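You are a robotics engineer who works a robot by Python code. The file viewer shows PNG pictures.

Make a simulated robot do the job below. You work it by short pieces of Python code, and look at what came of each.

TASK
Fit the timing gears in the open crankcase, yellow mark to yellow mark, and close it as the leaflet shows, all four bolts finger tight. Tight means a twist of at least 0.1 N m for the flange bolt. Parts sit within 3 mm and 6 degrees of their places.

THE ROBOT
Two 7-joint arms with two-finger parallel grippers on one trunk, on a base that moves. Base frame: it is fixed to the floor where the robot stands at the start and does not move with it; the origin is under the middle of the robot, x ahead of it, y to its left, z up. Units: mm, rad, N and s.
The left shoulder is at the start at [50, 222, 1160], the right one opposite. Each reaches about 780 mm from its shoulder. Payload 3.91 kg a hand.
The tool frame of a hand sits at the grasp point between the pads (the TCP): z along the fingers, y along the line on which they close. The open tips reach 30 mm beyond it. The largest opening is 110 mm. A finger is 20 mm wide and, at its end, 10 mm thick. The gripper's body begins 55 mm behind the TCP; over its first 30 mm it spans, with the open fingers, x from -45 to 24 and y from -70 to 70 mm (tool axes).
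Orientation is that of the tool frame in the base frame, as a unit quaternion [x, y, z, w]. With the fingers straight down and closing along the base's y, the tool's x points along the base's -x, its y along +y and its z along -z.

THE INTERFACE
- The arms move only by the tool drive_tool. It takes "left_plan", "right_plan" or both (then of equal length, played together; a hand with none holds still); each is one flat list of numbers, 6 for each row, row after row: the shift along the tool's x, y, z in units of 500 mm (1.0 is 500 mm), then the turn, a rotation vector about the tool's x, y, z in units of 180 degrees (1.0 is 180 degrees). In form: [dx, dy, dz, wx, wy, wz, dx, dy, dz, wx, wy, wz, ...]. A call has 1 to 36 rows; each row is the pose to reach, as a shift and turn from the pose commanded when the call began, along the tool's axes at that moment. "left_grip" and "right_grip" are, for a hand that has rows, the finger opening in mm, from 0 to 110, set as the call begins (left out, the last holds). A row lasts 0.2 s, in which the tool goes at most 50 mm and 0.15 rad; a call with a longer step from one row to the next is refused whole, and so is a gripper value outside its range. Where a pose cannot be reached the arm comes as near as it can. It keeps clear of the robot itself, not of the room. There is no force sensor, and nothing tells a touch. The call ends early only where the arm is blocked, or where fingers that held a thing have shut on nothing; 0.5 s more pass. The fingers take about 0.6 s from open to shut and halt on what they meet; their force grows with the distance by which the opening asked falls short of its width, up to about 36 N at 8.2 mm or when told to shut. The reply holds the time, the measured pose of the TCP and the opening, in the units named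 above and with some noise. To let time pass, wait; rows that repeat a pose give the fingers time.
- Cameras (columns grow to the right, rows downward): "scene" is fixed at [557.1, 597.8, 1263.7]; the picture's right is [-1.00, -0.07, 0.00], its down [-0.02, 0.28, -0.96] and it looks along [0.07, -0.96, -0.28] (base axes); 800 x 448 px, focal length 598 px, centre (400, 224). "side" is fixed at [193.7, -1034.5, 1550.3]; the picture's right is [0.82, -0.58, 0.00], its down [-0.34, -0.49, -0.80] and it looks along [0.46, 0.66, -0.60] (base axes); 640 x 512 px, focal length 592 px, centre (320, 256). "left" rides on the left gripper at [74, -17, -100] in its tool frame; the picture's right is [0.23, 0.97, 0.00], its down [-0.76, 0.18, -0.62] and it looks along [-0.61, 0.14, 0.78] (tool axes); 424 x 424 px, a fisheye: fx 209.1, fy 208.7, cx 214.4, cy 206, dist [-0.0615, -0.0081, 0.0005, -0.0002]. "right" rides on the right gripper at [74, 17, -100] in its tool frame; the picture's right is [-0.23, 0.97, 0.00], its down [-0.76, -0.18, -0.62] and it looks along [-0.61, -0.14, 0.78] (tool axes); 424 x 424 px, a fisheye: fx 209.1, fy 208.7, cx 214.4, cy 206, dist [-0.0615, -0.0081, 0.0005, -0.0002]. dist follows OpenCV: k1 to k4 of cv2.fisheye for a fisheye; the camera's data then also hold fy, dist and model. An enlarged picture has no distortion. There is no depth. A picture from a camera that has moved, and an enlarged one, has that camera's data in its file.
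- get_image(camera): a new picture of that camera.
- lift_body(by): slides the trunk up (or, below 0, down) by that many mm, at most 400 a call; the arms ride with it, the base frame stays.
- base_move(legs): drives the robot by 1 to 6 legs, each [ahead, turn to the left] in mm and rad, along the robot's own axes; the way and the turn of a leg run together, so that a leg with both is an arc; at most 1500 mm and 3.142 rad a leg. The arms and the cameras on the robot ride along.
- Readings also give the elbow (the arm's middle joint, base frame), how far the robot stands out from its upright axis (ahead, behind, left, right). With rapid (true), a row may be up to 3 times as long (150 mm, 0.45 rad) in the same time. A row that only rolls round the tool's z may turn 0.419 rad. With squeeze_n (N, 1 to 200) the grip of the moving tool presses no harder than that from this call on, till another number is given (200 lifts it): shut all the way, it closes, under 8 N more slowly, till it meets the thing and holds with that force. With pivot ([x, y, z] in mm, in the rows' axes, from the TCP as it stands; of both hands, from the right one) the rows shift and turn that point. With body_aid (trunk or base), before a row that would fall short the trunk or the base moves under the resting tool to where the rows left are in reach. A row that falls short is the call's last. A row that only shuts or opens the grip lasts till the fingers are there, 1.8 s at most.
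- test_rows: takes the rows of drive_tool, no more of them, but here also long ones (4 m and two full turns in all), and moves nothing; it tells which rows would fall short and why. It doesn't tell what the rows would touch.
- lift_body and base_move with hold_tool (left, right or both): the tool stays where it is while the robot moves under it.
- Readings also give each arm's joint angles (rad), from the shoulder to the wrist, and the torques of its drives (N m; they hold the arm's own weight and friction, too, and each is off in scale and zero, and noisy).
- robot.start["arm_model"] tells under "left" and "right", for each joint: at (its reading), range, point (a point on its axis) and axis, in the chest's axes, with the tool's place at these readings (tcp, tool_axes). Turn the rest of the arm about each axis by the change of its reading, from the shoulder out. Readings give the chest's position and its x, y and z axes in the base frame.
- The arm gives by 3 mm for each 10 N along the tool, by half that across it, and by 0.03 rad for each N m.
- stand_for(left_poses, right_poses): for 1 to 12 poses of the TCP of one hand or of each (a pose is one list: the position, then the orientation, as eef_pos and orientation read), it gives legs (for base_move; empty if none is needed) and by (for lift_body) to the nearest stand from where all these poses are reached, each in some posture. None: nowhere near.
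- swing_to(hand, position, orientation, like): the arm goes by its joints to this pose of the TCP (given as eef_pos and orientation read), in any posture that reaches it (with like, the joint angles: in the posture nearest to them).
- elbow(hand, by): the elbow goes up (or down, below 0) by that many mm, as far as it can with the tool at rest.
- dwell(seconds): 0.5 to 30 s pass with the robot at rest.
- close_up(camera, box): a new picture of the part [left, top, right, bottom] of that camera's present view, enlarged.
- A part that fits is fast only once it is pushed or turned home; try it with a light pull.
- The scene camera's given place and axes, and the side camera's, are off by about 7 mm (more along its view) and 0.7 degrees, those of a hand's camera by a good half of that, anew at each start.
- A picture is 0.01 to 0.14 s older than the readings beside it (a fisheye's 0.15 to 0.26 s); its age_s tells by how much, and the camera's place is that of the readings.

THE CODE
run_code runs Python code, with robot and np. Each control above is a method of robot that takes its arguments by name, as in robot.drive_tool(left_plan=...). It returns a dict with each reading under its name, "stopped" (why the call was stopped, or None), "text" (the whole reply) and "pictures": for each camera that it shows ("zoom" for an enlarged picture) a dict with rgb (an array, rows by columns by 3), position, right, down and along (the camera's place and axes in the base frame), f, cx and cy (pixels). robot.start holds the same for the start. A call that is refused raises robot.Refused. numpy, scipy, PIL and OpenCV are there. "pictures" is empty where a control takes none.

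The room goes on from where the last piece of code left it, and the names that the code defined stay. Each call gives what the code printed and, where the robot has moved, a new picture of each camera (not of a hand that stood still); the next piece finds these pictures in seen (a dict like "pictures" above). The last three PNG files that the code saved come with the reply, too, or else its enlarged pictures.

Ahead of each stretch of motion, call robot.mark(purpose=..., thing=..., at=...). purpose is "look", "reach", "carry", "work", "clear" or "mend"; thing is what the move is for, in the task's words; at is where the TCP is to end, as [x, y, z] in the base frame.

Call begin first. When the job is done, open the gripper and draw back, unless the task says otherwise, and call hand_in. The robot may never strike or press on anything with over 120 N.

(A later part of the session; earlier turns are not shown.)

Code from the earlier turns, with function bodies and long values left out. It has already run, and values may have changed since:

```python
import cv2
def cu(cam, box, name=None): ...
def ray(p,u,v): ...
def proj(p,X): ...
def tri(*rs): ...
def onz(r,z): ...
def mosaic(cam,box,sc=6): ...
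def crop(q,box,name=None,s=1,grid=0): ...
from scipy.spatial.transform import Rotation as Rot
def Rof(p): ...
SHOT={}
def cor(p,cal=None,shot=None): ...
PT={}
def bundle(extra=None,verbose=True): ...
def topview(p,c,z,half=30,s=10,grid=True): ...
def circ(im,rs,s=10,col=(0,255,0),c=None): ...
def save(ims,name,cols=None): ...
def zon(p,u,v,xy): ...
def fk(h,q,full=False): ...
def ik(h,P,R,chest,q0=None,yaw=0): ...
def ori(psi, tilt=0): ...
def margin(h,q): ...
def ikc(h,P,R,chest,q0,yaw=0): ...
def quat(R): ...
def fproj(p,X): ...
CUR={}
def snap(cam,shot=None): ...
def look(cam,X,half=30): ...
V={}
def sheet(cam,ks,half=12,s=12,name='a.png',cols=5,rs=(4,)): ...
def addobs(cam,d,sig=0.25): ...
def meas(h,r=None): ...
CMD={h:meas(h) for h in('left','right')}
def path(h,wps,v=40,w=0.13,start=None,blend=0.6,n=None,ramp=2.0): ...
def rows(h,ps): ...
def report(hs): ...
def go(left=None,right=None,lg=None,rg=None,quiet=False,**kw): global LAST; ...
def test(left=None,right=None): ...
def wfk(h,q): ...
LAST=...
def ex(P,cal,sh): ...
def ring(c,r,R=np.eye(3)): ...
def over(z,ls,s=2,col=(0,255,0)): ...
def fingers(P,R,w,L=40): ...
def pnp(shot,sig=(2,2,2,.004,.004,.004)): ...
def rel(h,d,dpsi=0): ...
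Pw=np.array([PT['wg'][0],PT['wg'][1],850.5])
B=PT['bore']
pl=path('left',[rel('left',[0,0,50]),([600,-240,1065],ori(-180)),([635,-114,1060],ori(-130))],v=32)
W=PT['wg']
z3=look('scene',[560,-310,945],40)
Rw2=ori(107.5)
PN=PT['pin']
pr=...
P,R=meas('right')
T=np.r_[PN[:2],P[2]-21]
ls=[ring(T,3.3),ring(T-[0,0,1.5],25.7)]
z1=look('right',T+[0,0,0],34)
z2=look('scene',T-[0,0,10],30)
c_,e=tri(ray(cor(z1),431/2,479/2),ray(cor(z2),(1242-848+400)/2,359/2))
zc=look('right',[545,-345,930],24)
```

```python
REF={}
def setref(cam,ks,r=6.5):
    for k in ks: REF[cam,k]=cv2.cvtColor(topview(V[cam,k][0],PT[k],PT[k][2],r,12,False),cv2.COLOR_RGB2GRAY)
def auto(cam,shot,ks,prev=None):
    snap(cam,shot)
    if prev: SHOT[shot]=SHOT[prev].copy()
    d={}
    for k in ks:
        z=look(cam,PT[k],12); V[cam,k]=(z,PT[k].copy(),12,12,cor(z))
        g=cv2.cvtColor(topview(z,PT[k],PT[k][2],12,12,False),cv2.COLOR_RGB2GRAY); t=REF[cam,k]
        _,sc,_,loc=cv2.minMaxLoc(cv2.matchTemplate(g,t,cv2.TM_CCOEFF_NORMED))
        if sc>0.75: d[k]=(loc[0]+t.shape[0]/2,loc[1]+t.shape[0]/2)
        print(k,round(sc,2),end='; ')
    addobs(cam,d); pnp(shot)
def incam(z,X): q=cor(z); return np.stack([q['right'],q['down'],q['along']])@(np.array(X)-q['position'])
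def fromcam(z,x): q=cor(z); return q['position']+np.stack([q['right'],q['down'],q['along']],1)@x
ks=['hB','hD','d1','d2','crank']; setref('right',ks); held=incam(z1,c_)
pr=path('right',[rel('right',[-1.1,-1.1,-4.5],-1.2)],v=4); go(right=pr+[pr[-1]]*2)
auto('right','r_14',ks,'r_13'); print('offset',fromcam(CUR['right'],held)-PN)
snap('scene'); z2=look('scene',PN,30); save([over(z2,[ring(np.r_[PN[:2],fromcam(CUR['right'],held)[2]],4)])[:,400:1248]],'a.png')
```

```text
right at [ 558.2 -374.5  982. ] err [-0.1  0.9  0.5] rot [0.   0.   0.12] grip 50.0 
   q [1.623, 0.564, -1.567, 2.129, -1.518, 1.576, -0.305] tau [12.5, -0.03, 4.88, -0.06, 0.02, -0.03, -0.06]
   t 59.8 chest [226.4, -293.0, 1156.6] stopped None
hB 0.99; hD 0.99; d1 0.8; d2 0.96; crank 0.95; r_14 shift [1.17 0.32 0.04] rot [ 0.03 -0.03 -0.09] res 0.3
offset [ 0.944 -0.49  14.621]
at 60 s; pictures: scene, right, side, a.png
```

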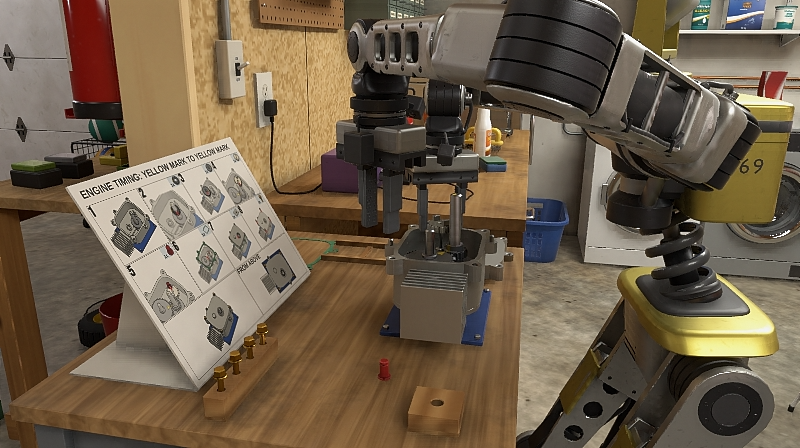

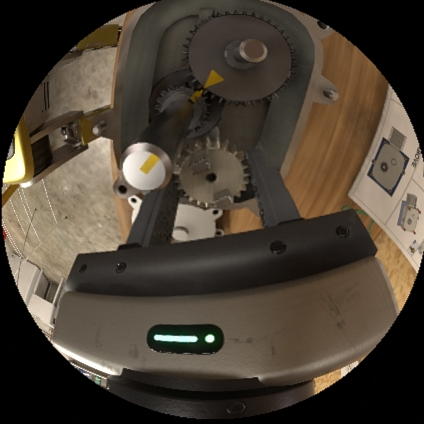

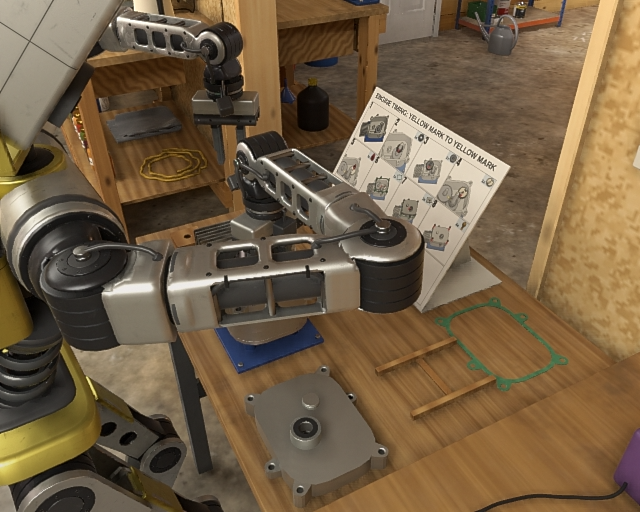

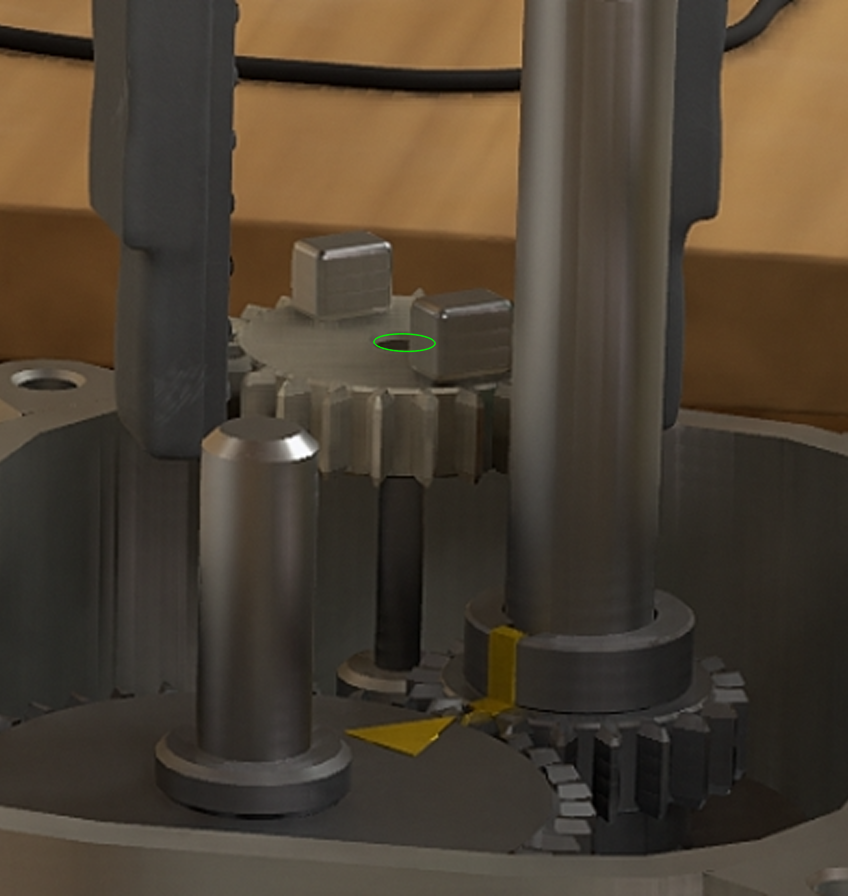

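```python
go(right=path('right',[rel('right',[-0.2,0.2,-8])],v=4))
e=meas('right')[0]-CMD['right'][0]
if e[2]<2.2:
    pr=path('right',[rel('right',[0,0,-25])],v=6); go(right=pr+[pr[-1]])
snap('right','r_15'); snap('scene'); T=np.r_[PN[:2],930.3]
z1=look('right',T+[-8,12,0],34); z2=look('scene',T+[0,0,10],30)
save([over(z1,[]),over(z2,[ring(T,21.3)])[:,400:1248]],'a.png')
```

```text
right at [ 558.8 -373.2  973.9] err [0.7 2.  0.4] rot [0.   0.   0.21] grip 50.0 
   q [1.609, 0.562, -1.58, 2.131, -1.539, 1.564, -0.302] tau [11.97, 0.05, 4.71, 0.02, -0.17, -0.06, -0.05]
   t 61.2 chest [226.4, -293.0, 1156.6] stopped None
right at [ 557.6 -372.8  949.5] err [-0.5  2.4  1. ] rot [0.   0.   0.21] grip 50.0 
   q [1.56, 0.562, -1.62, 2.131, -1.609, 1.531, -0.3] tau [12.03, 0.08, 4.48, 0.25, 0.02, 0.19, -0.03]
   t 63.0 chest [226.4, -293.0, 1156.6] stopped None
at 63 s; pictures: scene, right, side, a.png
```

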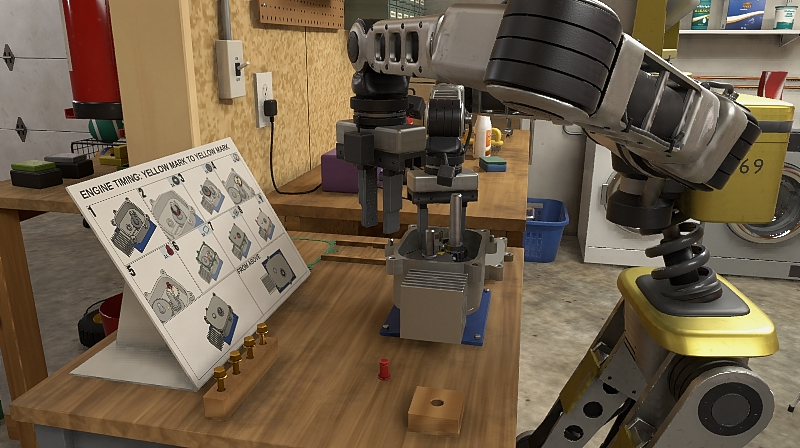

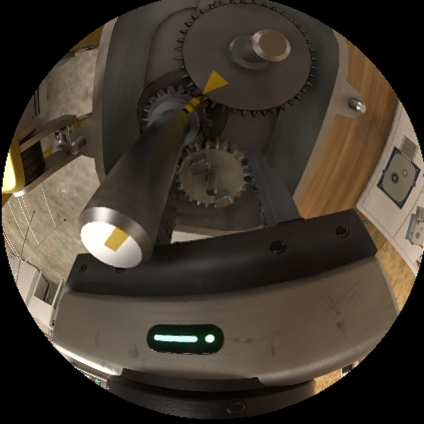

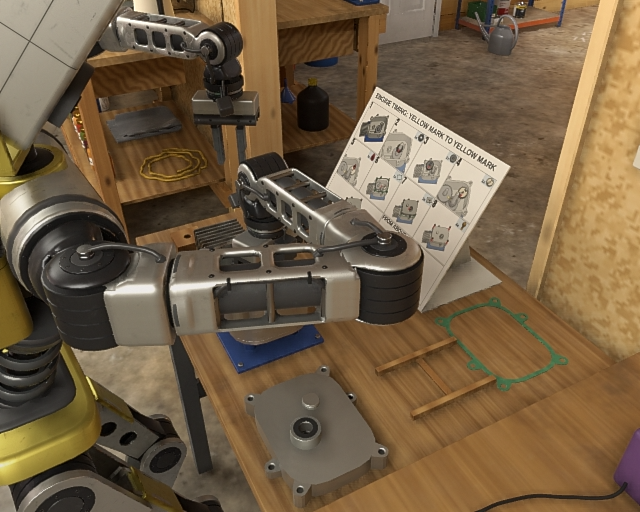

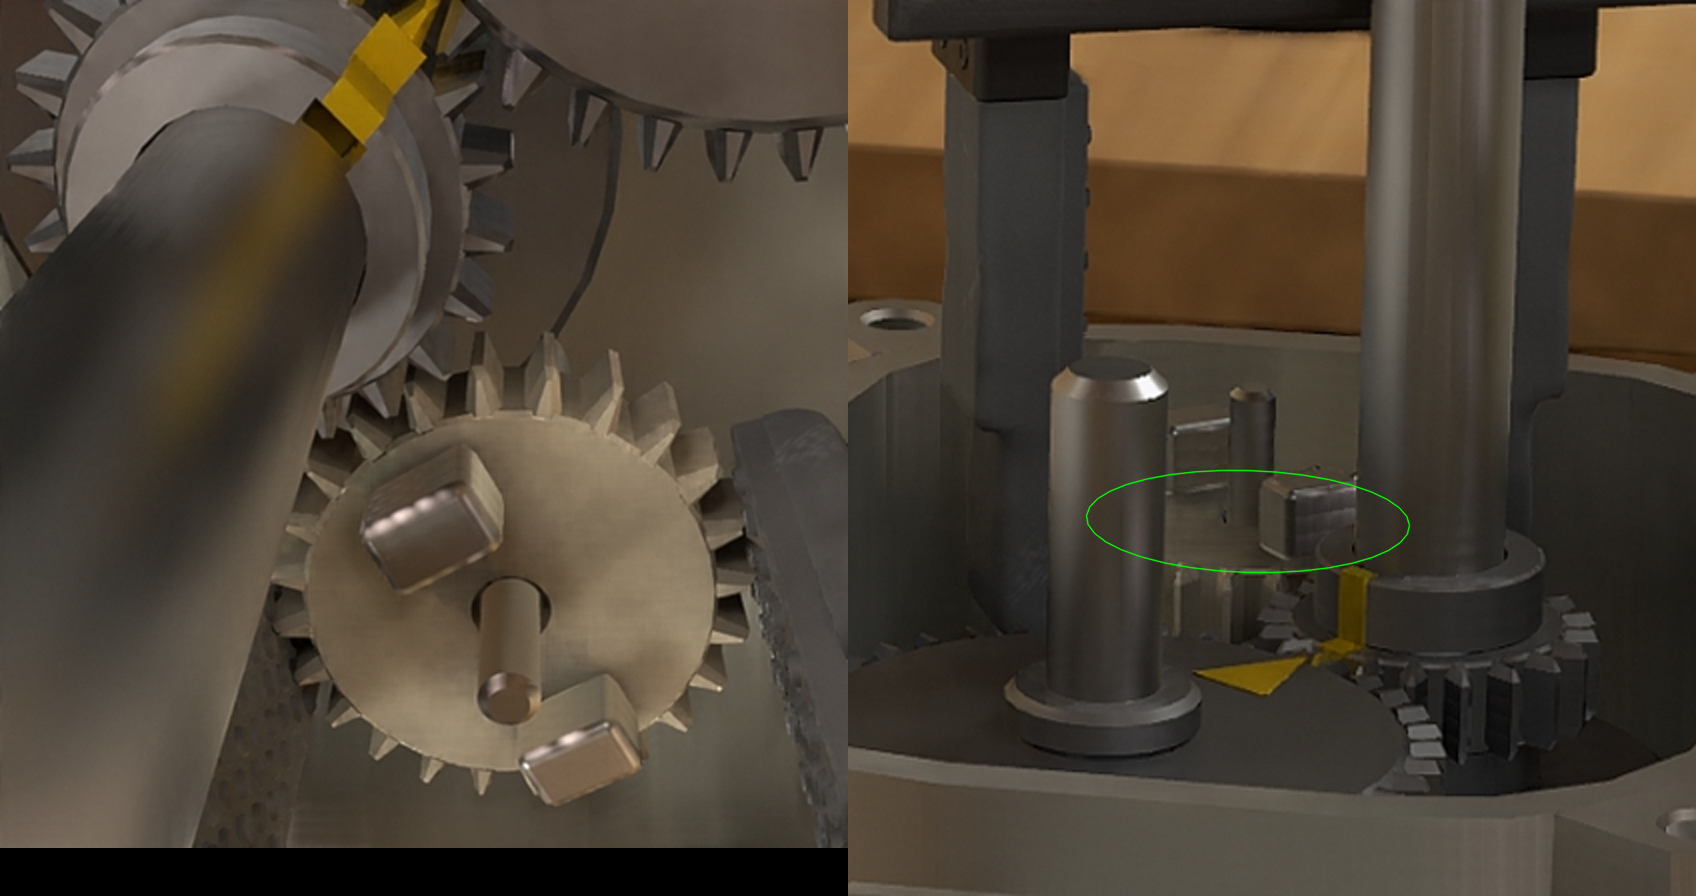

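```python
robot.mark(purpose='clear',thing='white governor gear',at=[560,-385,1010])
go(right=[CMD['right']],rg=57,squeeze_n=200,quiet=True)
GC=np.mean([PT[k] for k in('gA','gB','gC','gD')],0); d=(PT['gA']-PT['gD']+PT['gB']-PT['gC']); gyaw=np.degrees(np.arctan2(d[1],d[0]))-90
CC=np.mean([PT[k] for k in('hA','hB','hC','hD')],0); d=(PT['hA']-PT['hD']+PT['hB']-PT['hC']); cyaw=np.degrees(np.arctan2(d[1],d[0]))-90
def Rz(a): return Rot.from_euler('z',a,degrees=True).as_matrix()
Gp=GC+Rz(gyaw)@[-65.3,5,0]; print(GC,gyaw,CC,cyaw,Gp)
Rk=ori(gyaw+90)
pr=path('right',[rel('right',[0,0,58]),([650,-450,1015],ori(98)),([Gp[0]-10,Gp[1],960],Rk),([Gp[0],Gp[1]-1,900],Rk)],v=36)
Rr=ori(-115); Pr=np.r_[PT['red'][:2],863.]
pl=path('left',[(Pr+[0,0,60],Rr),(Pr,Rr)],v=30,n=len(pr))
test(pl,pr)
robot.mark(purpose='reach',thing='red sleeve',at=Pr.tolist())
go(left=pl+[pl[-1]],right=pr)
snap('left','l_8'); snap('scene'); snap('side'); snap('right','r_16')
P,R=meas('left'); ls=fingers(P,R,LAST['left_gripper_width']+2)+[ring(PT['red'],5)]
z1=look('left',PT['red']-[0,0,10],24); z2=look('scene',PT['red']-[0,0,5],30)
save([over(z1,ls),over(z2,ls)[:,400:1248]],'a.png')
sheet('right',['gA','gB','gC','gD','gd1','gd2'],name='b.png',cols=3)
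```

```text
[ 872.821 -604.982  819.663] -8.811256417581149 [ 556.38  -322.521  943.674] -7.715946071263716 [ 809.057 -590.039  819.663]
every row is in reach
left at [ 629.4 -116.8  863.3] err [-0.2 -2.6  0.3] rot [-0.16  0.04 -0.16] grip 28.0 
   q [1.67, 0.764, -2.044, 1.92, -1.641, 1.166, -0.846] tau [11.55, 0.14, 5.37, 0.43, 0.04, 0.06, 0.02]
right at [ 811.4 -591.   901. ] err [2.3 0.  1. ] rot [0.01 0.16 0.05] grip 57.1 
   q [1.464, 0.562, -1.597, 0.888, -1.59, 1.45, -1.101] tau [16.81, 0.14, 3.91, 0.69, -0.01, -0.14, -0.05]
   t 67.2 chest [225.5, -293.5, 1154.7] stopped None
at 67 s; pictures: scene, right, left, side, a.png, b.png
```

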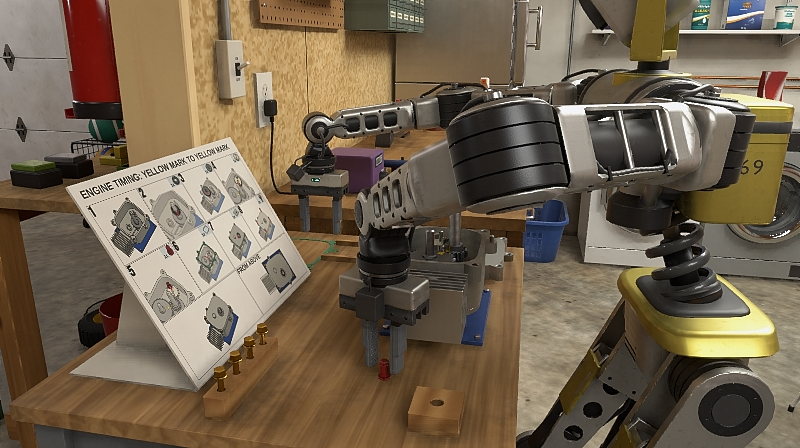

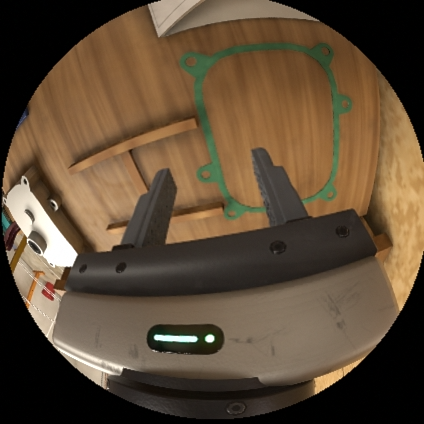

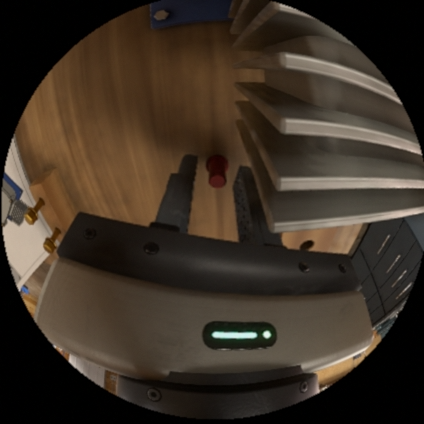

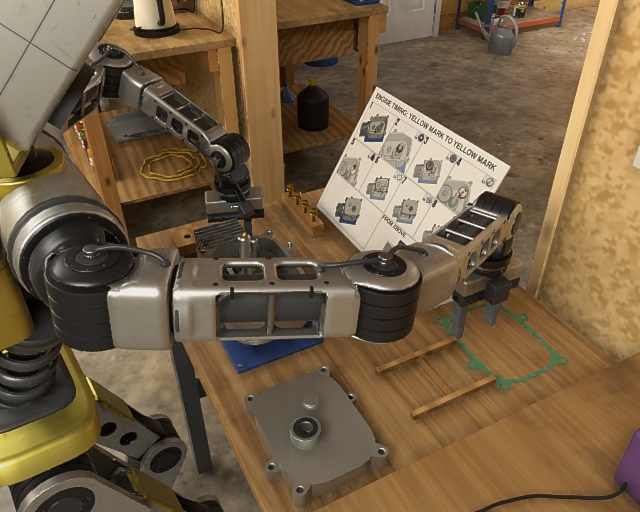

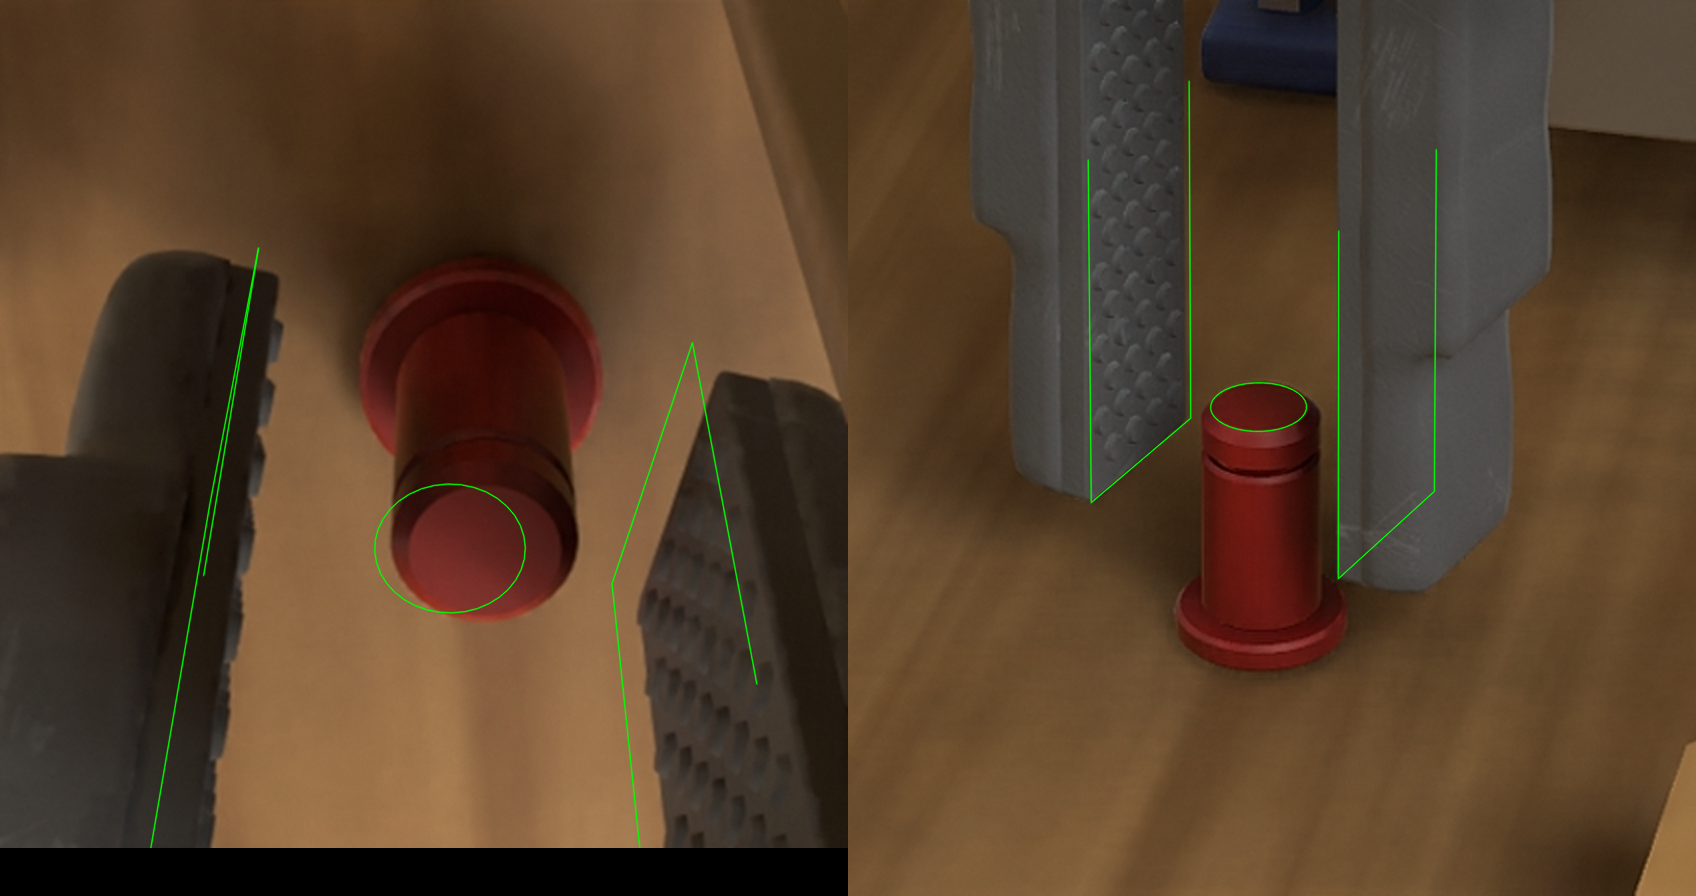

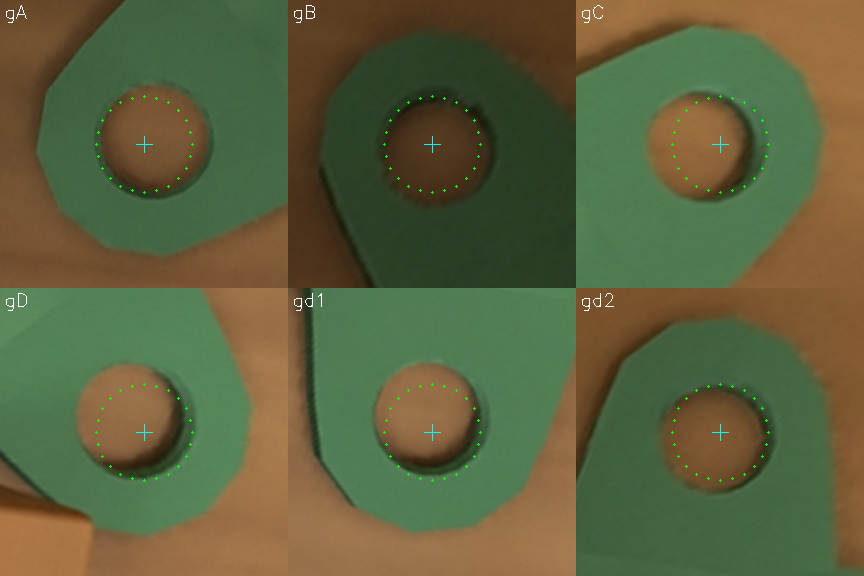

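```python
addobs('right',dict(gA=(154,139),gB=(436,148),gC=(707,146),gD=(136,421),gd1=(431,418),gd2=(718,437))); pnp('r_16')
go(left=[CMD['left']],lg=0,squeeze_n=18)
robot.mark(purpose='carry',thing='red sleeve',at=[PN[0],PN[1],976])
Rr2=ori(-95)
pl=path('left',[rel('left',[3,0,165]),([615,-280,1045],ori(-102)),([PN[0]+.5,PN[1]+1.5,1030],Rr2),([PN[0]+.5,PN[1]+1.5,1000],Rr2)],v=36,blend=0.6)
test(left=pl)
go(left=pl+[pl[-1]]*2)
snap('left','l_9'); snap('scene'); snap('side')
P,R=meas('left'); T=np.r_[PN[:2],P[2]-18.9]; ls=[ring(T,5),ring(T-[0,0,25],8.7)]
z1=look('left',T-[0,0,22],24); z2=look('scene',T-[0,0,20],30)
save([over(z1,ls),over(z2,ls)[:,400:1248]],'a.png')
sheet('left',['hA','hB','hC','hD','d1','d2','crank','pin'],name='b.png',cols=4)
```

```text
r_16 shift [-0.38  0.84  1.4 ] rot [-0.07  0.01 -0.09] res 0.8
left at [ 630.1 -116.8  863.3] err [ 0.5 -2.6  0.3] rot [-0.16  0.04 -0.16] grip 11.9 
   q [1.67, 0.766, -2.044, 1.92, -1.641, 1.166, -0.848] tau [11.1, -0.23, 5.47, 0.02, 0.03, 0.01, 0.14]
   t 68.6 chest [225.5, -293.4, 1154.7] stopped None
every row is in reach
left at [ 558.5 -371.7 1001.2] err [0.1 0.1 1.2] rot [ 0.    0.   -0.11] grip 11.9 
   q [1.965, 0.005, -1.819, 1.721, -1.203, 1.286, -0.035] tau [10.85, 2.01, 4.94, -2.32, 0.03, 0.08, 0.12]
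   t 72.2 chest [225.5, -293.4, 1154.7] stopped None
at 72 s; pictures: scene, left, side, a.png, b.png
```

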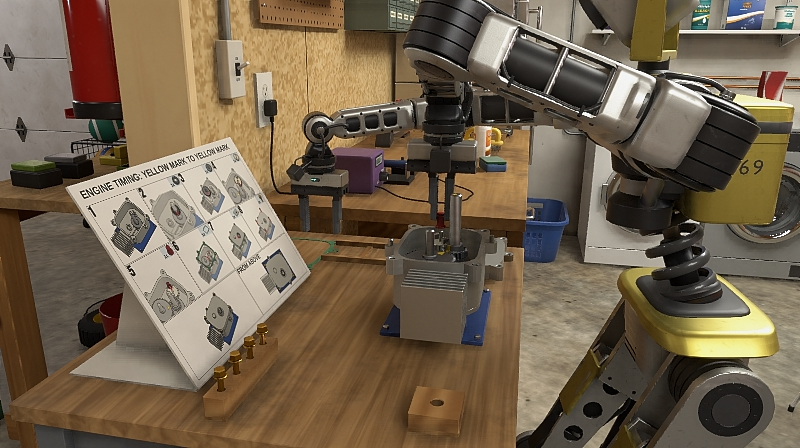

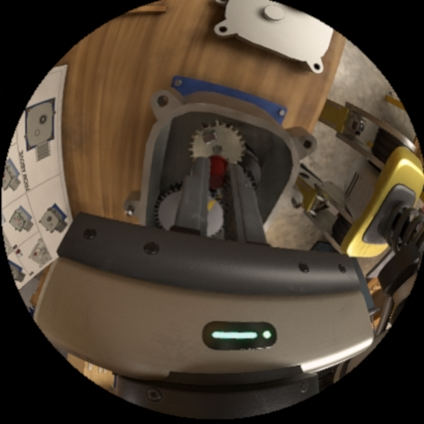

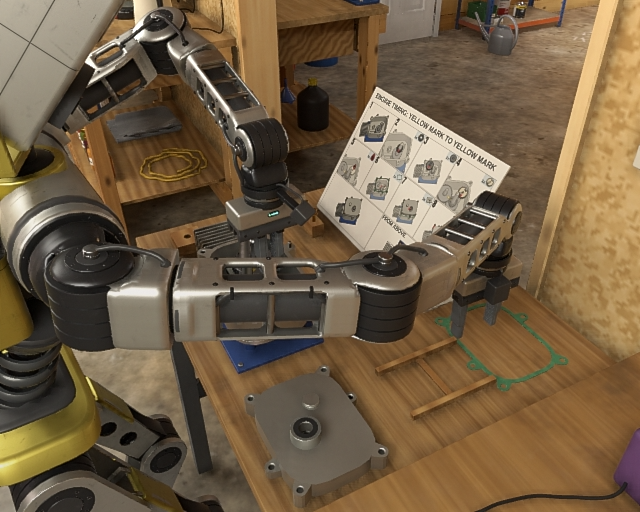

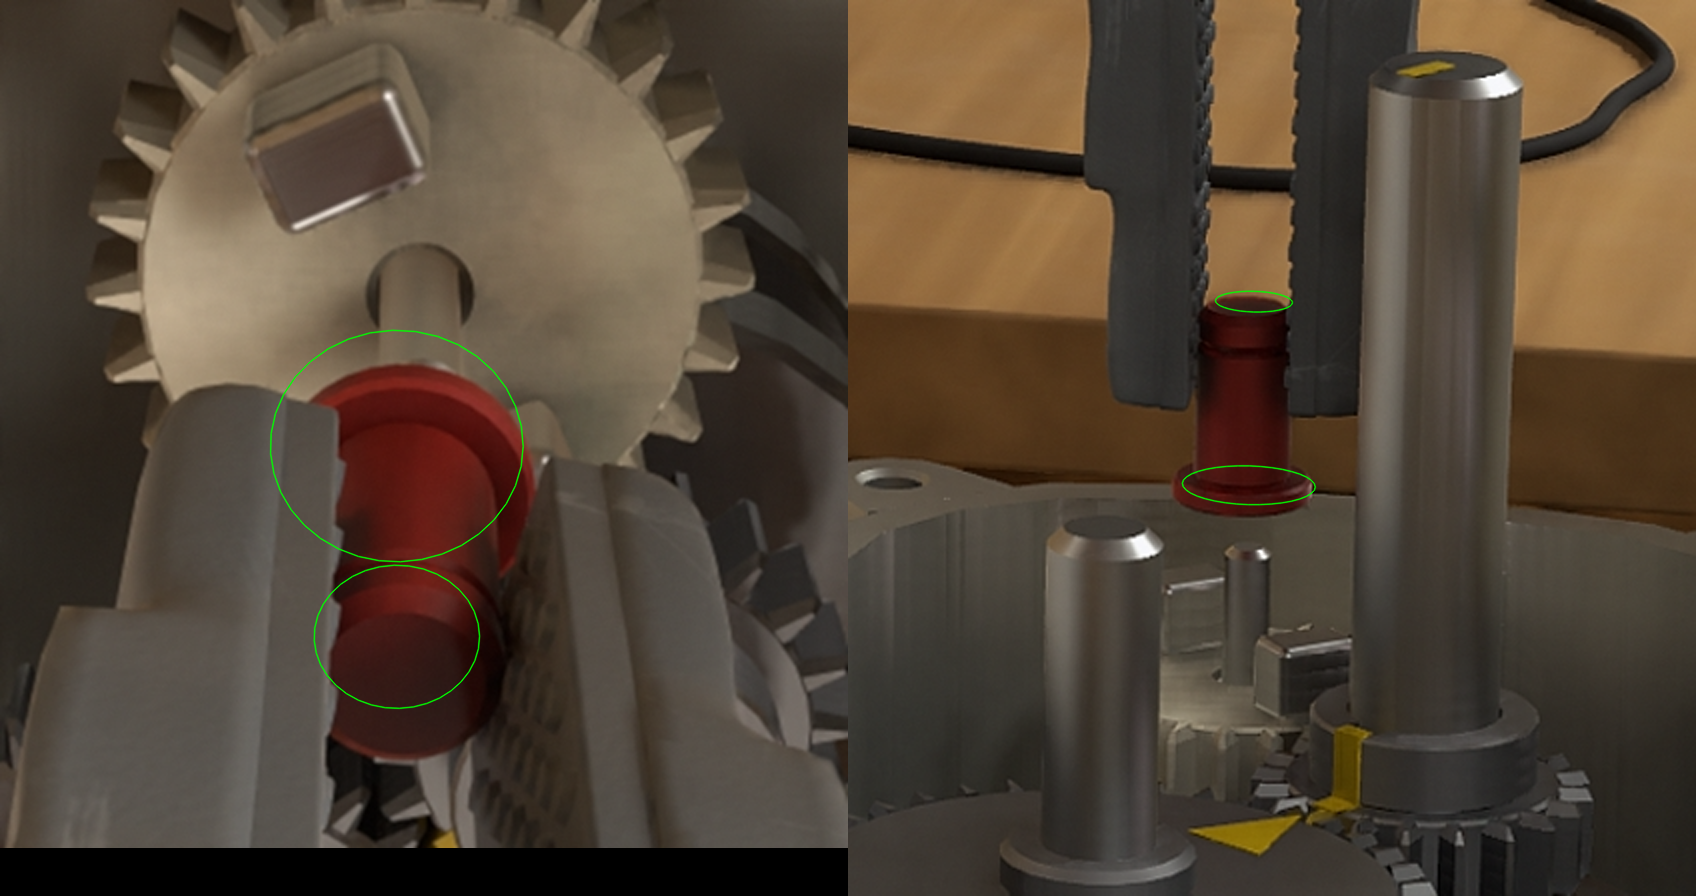

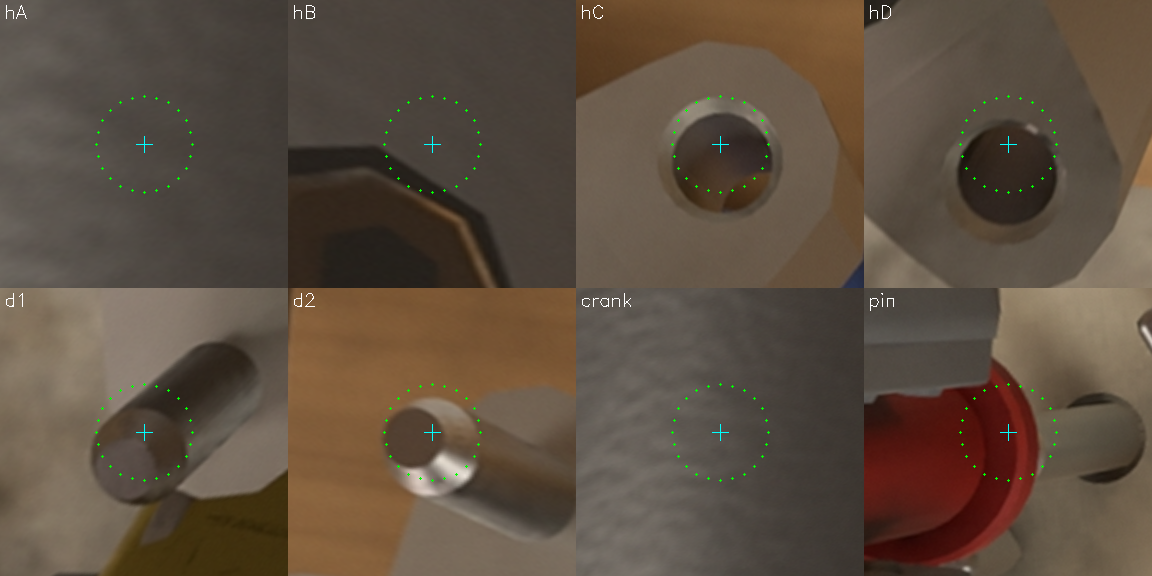

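```python
addobs('left',dict(hC=(721,159),hD=(1005,181),d1=(127,470),d2=(413,437)))
pnp('l_9')
c_,e=tri(ray(cor(z1),409/2,686/2),ray(cor(z2),(1247-848+400)/2,306/2)); print('top',c_,e,c_-PN)
print('gear hole',onz(ray(cor(z1),420/2,293/2),930.3)-PN)
save([circ(topview(z1,PN,c_[2]-26,15,20),[8.9],20),circ(topview(z1,PN,930.3,25,12),[21.3,4],12)],'a.png')
```

```text
l_9 shift [ 1.52  0.59 -2.26] rot [-0.04 -0.08  0.07] res 0.3
top [ 558.654 -371.048  982.332] [0.1, 0.1] [ 0.741  2.268 33.746]
gear hole [  0.017  -0.687 -18.285]
at 72 s; pictures: a.png
```

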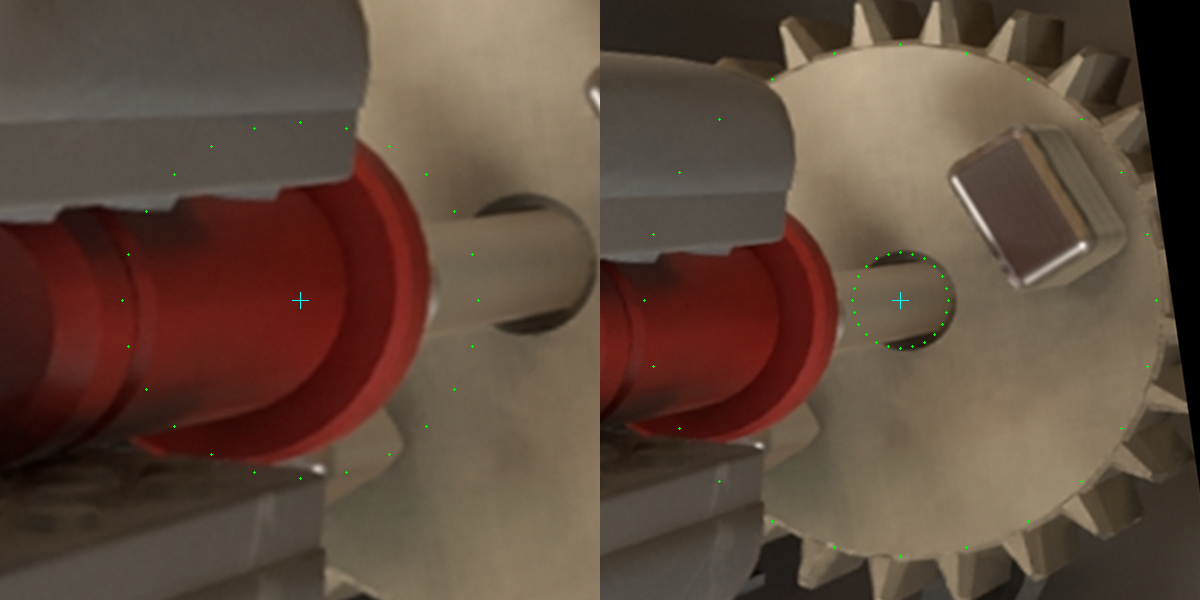

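```python
ks=['hC','hD','d1','d2']; setref('left',ks); held=incam(z1,c_)
pl=path('left',[rel('left',[-0.4,-2.4,-5])],v=4); go(left=pl+[pl[-1]]*2)
auto('left','l_10',ks,'l_9'); T=fromcam(CUR['left'],held); print('offset',T-PN)
snap('scene'); z2=look('scene',PN+[0,0,15],30); save([over(z2,[ring(np.r_[PN[:2],T[2]-25],8.9)])[:,400:1248]],'a.png')
```

```text
left at [ 558.1 -374.7  996.6] err [ 0.1 -0.5  1.6] rot [ 0.08 -0.08 -0.19] grip 11.9 
   q [1.957, -0.009, -1.826, 1.71, -1.21, 1.281, -0.031] tau [11.1, 3.08, 5.54, -1.82, 0.06, 0.02, 0.03]
   t 73.3 chest [225.5, -293.4, 1154.7] stopped None
hC 0.98; hD 0.95; d1 0.73; d2 0.67; l_10 shift [ 0.82  0.11 -3.09] rot [-0.03 -0.09  0.07] res 0.3
offset [ 0.396 -1.37  28.988]
at 73 s; pictures: scene, left, side, a.png
```

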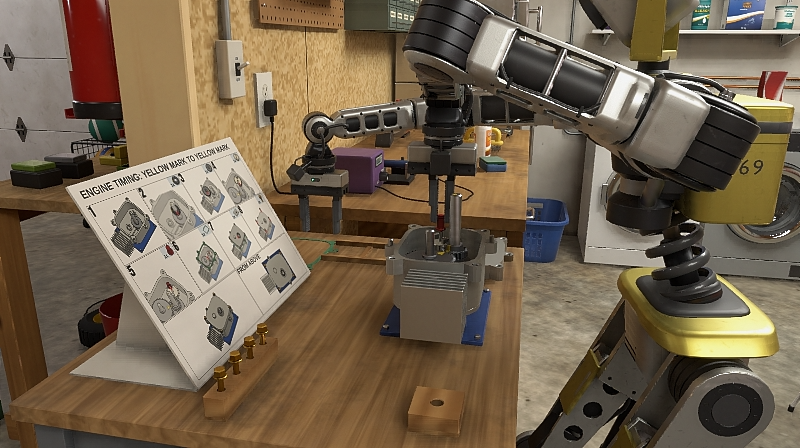

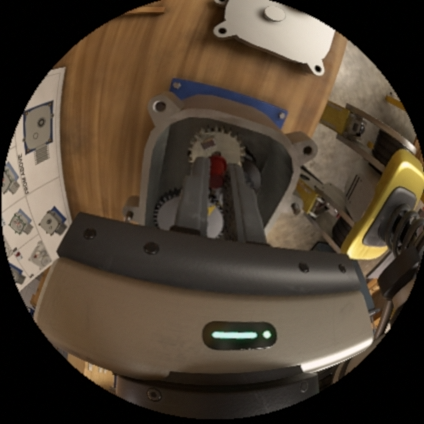

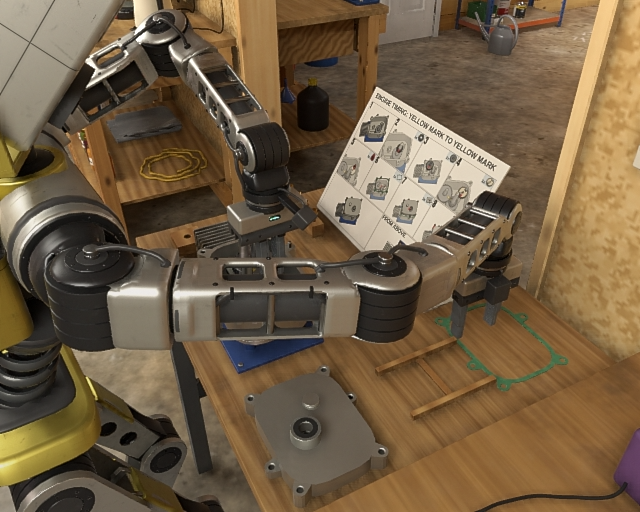

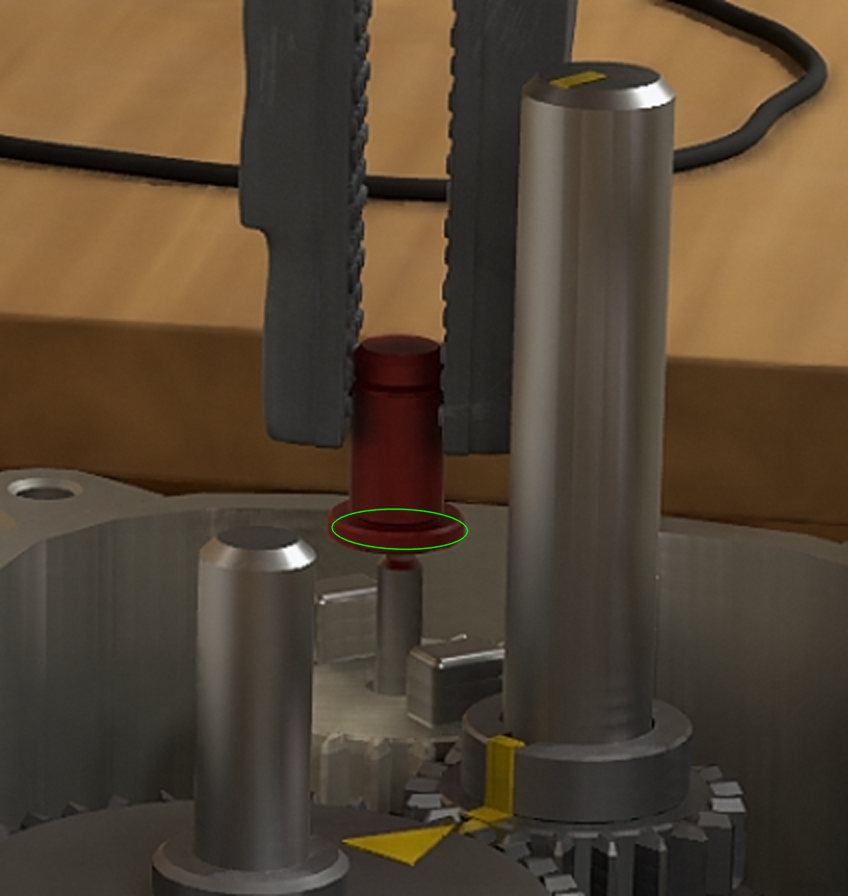

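```python
go(left=path('left',[rel('left',[-0.3,0.5,-1.5]),rel('left',[-0.3,0.5,-8])],v=3,blend=0.3))
e=meas('left')[0]-CMD['left'][0]
if e[2]<2.8:
    pl=path('left',[rel('left',[0,0,-13.5])],v=5); go(left=pl+[pl[-1]])
snap('left','l_11'); snap('scene'); T=np.r_[PN[:2],930.3]
z1=look('left',T+[0,0,8],28); z2=look('scene',T+[0,0,15],30)
save([over(z1,[]),over(z2,[ring(T+[0,0,.7],8.9),ring(T+[0,0,26.3],5)])[:,400:1248]],'a.png')
```

```text
left at [ 556.9 -374.4  987.5] err [-0.8 -0.7  0.5] rot [ 0.08 -0.08 -0.19] grip 11.9 
   q [1.944, -0.012, -1.84, 1.721, -1.227, 1.264, -0.021] tau [10.8, 2.71, 5.74, -1.8, 0.15, -0.06, 0.07]
   t 74.6 chest [225.5, -293.4, 1154.6] stopped None
left at [ 556.8 -374.8  975.1] err [-0.9 -1.1  1.6] rot [ 0.08 -0.08 -0.19] grip 11.9 
   q [1.925, -0.016, -1.861, 1.724, -1.25, 1.243, -0.012] tau [10.6, 1.83, 4.77, -1.58, 0.08, -0.08, 0.1]
   t 75.9 chest [225.3, -293.3, 1154.7] stopped None
at 76 s; pictures: scene, left, side, a.png
```

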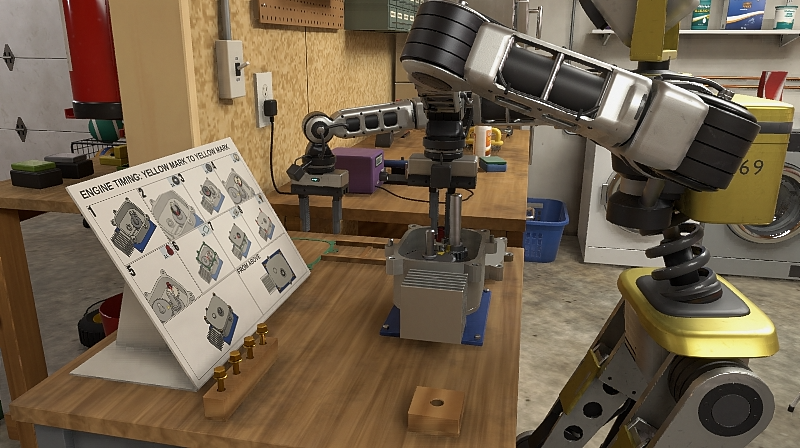

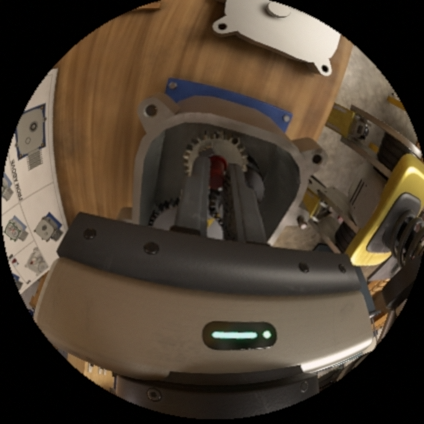

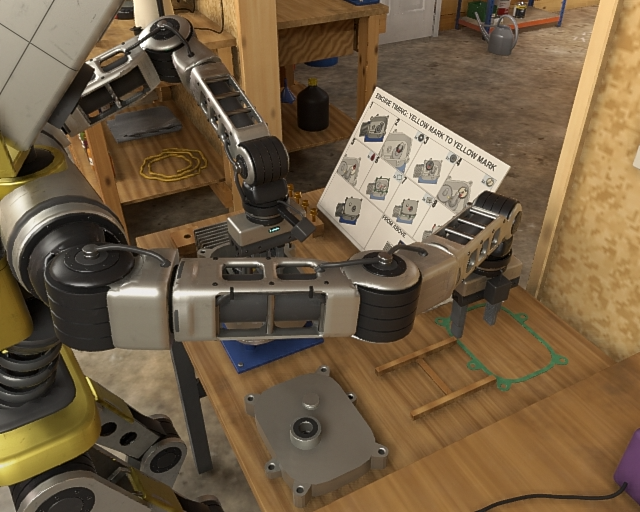

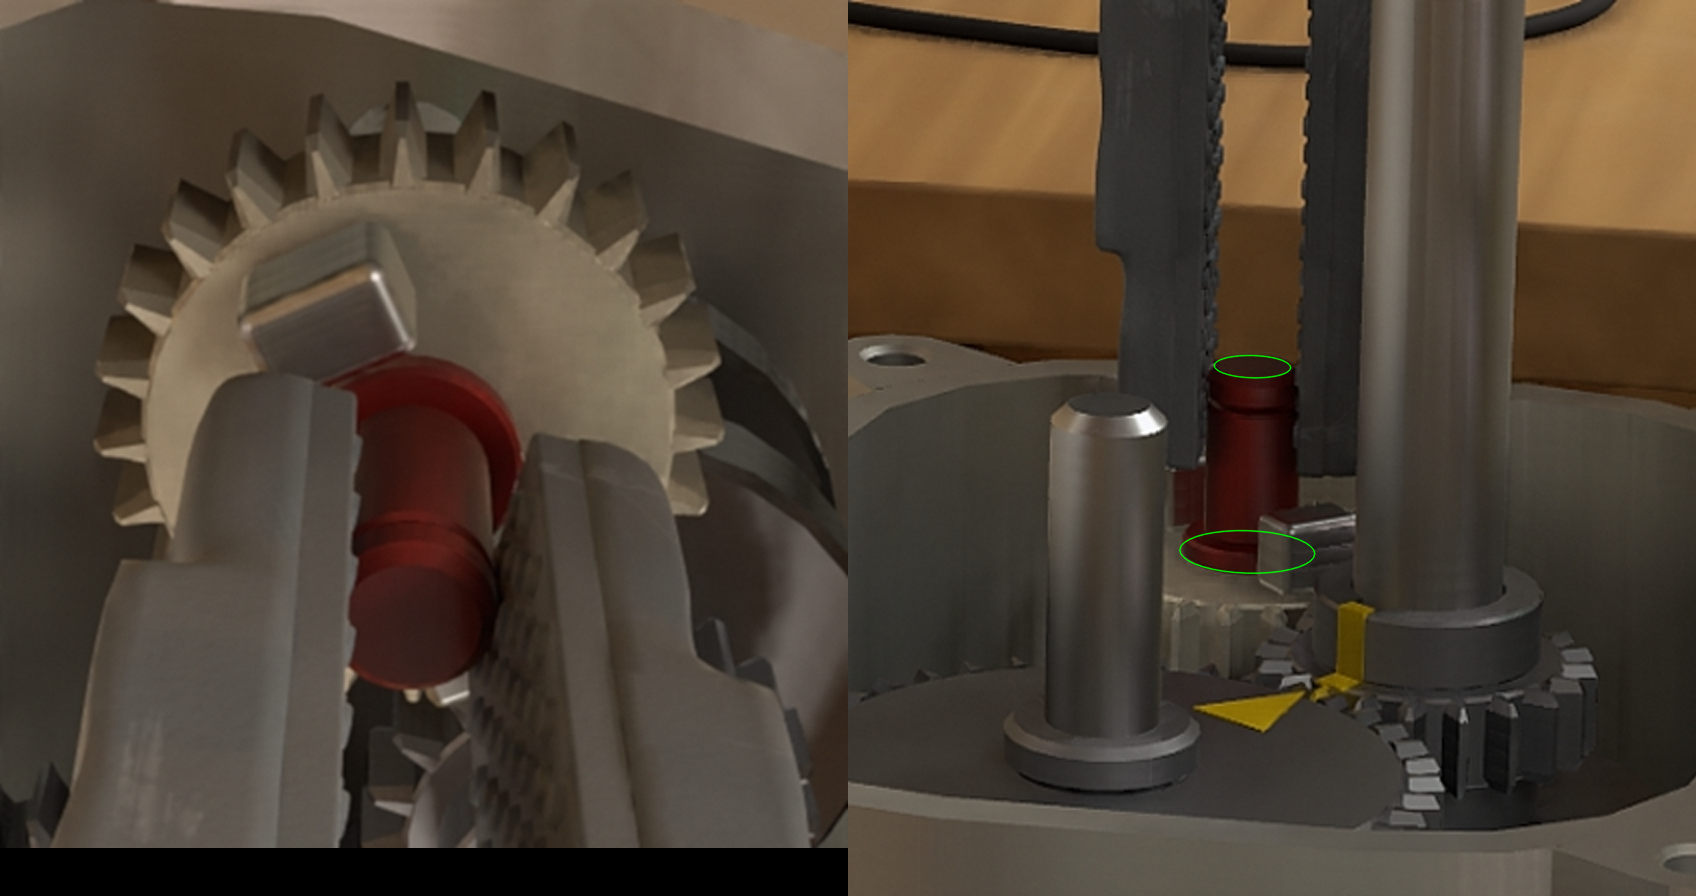

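```python
robot.mark(purpose='clear',thing='red sleeve',at=[560,-375,1070])
go(left=[CMD['left']],lg=27,squeeze_n=200,quiet=True)
Rb=ori(52.3); b4=PT['b4']
pl=path('left',[rel('left',[3,-2,45]),([580,-372,1075],ori(-85)),([720,-240,1070],ori(-10)),([b4[0]-3,b4[1],990],Rb)],v=36,w=0.145)
pr=path('right',[[Gp[0]-1,Gp[1]-1.5,853]],n=10)
test(pl,pr+[pr[-1]]*(len(pl)-len(pr)))
robot.mark(purpose='reach',thing='gasket',at=[Gp[0],Gp[1],849])
go(left=pl,right=pr,rg=20)
snap('scene'); snap('side'); snap('right','r_17')
P,R=meas('right'); ls=fingers(P,R,LAST['right_gripper_width']+2)
z1=look('right',Gp,28); z2=look('scene',Gp+[0,0,5],30); z3=look('side',Gp+[0,0,5],30)
save([over(z1,ls),over(z2,ls)[:,400:1248]],'a.png'); save([over(z3,ls)],'b.png')
```

```text
every row is in reach
left at [ 802.2 -141.5  989.9] err [ 1.3 -2.3 -0.1] rot [-0.21 -0.1  -0.25] grip 26.5 
   q [1.902, 0.309, -2.178, 1.042, -1.025, 1.326, 1.485] tau [15.21, -0.18, 4.51, -2.74, -0.03, 0.12, 0.0]
right at [ 809.4 -589.2  854.6] err [1.3 2.3 1.6] rot [0.   0.   0.05] grip 20.1 
   q [1.381, 0.529, -1.606, 0.829, -1.604, 1.361, -1.124] tau [16.54, 0.42, 3.63, 0.21, 0.03, -0.09, -0.05]
   t 81.3 chest [226.8, -294.6, 1156.2] stopped None
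at 81 s; pictures: scene, right, left, side, a.png, b.png
```

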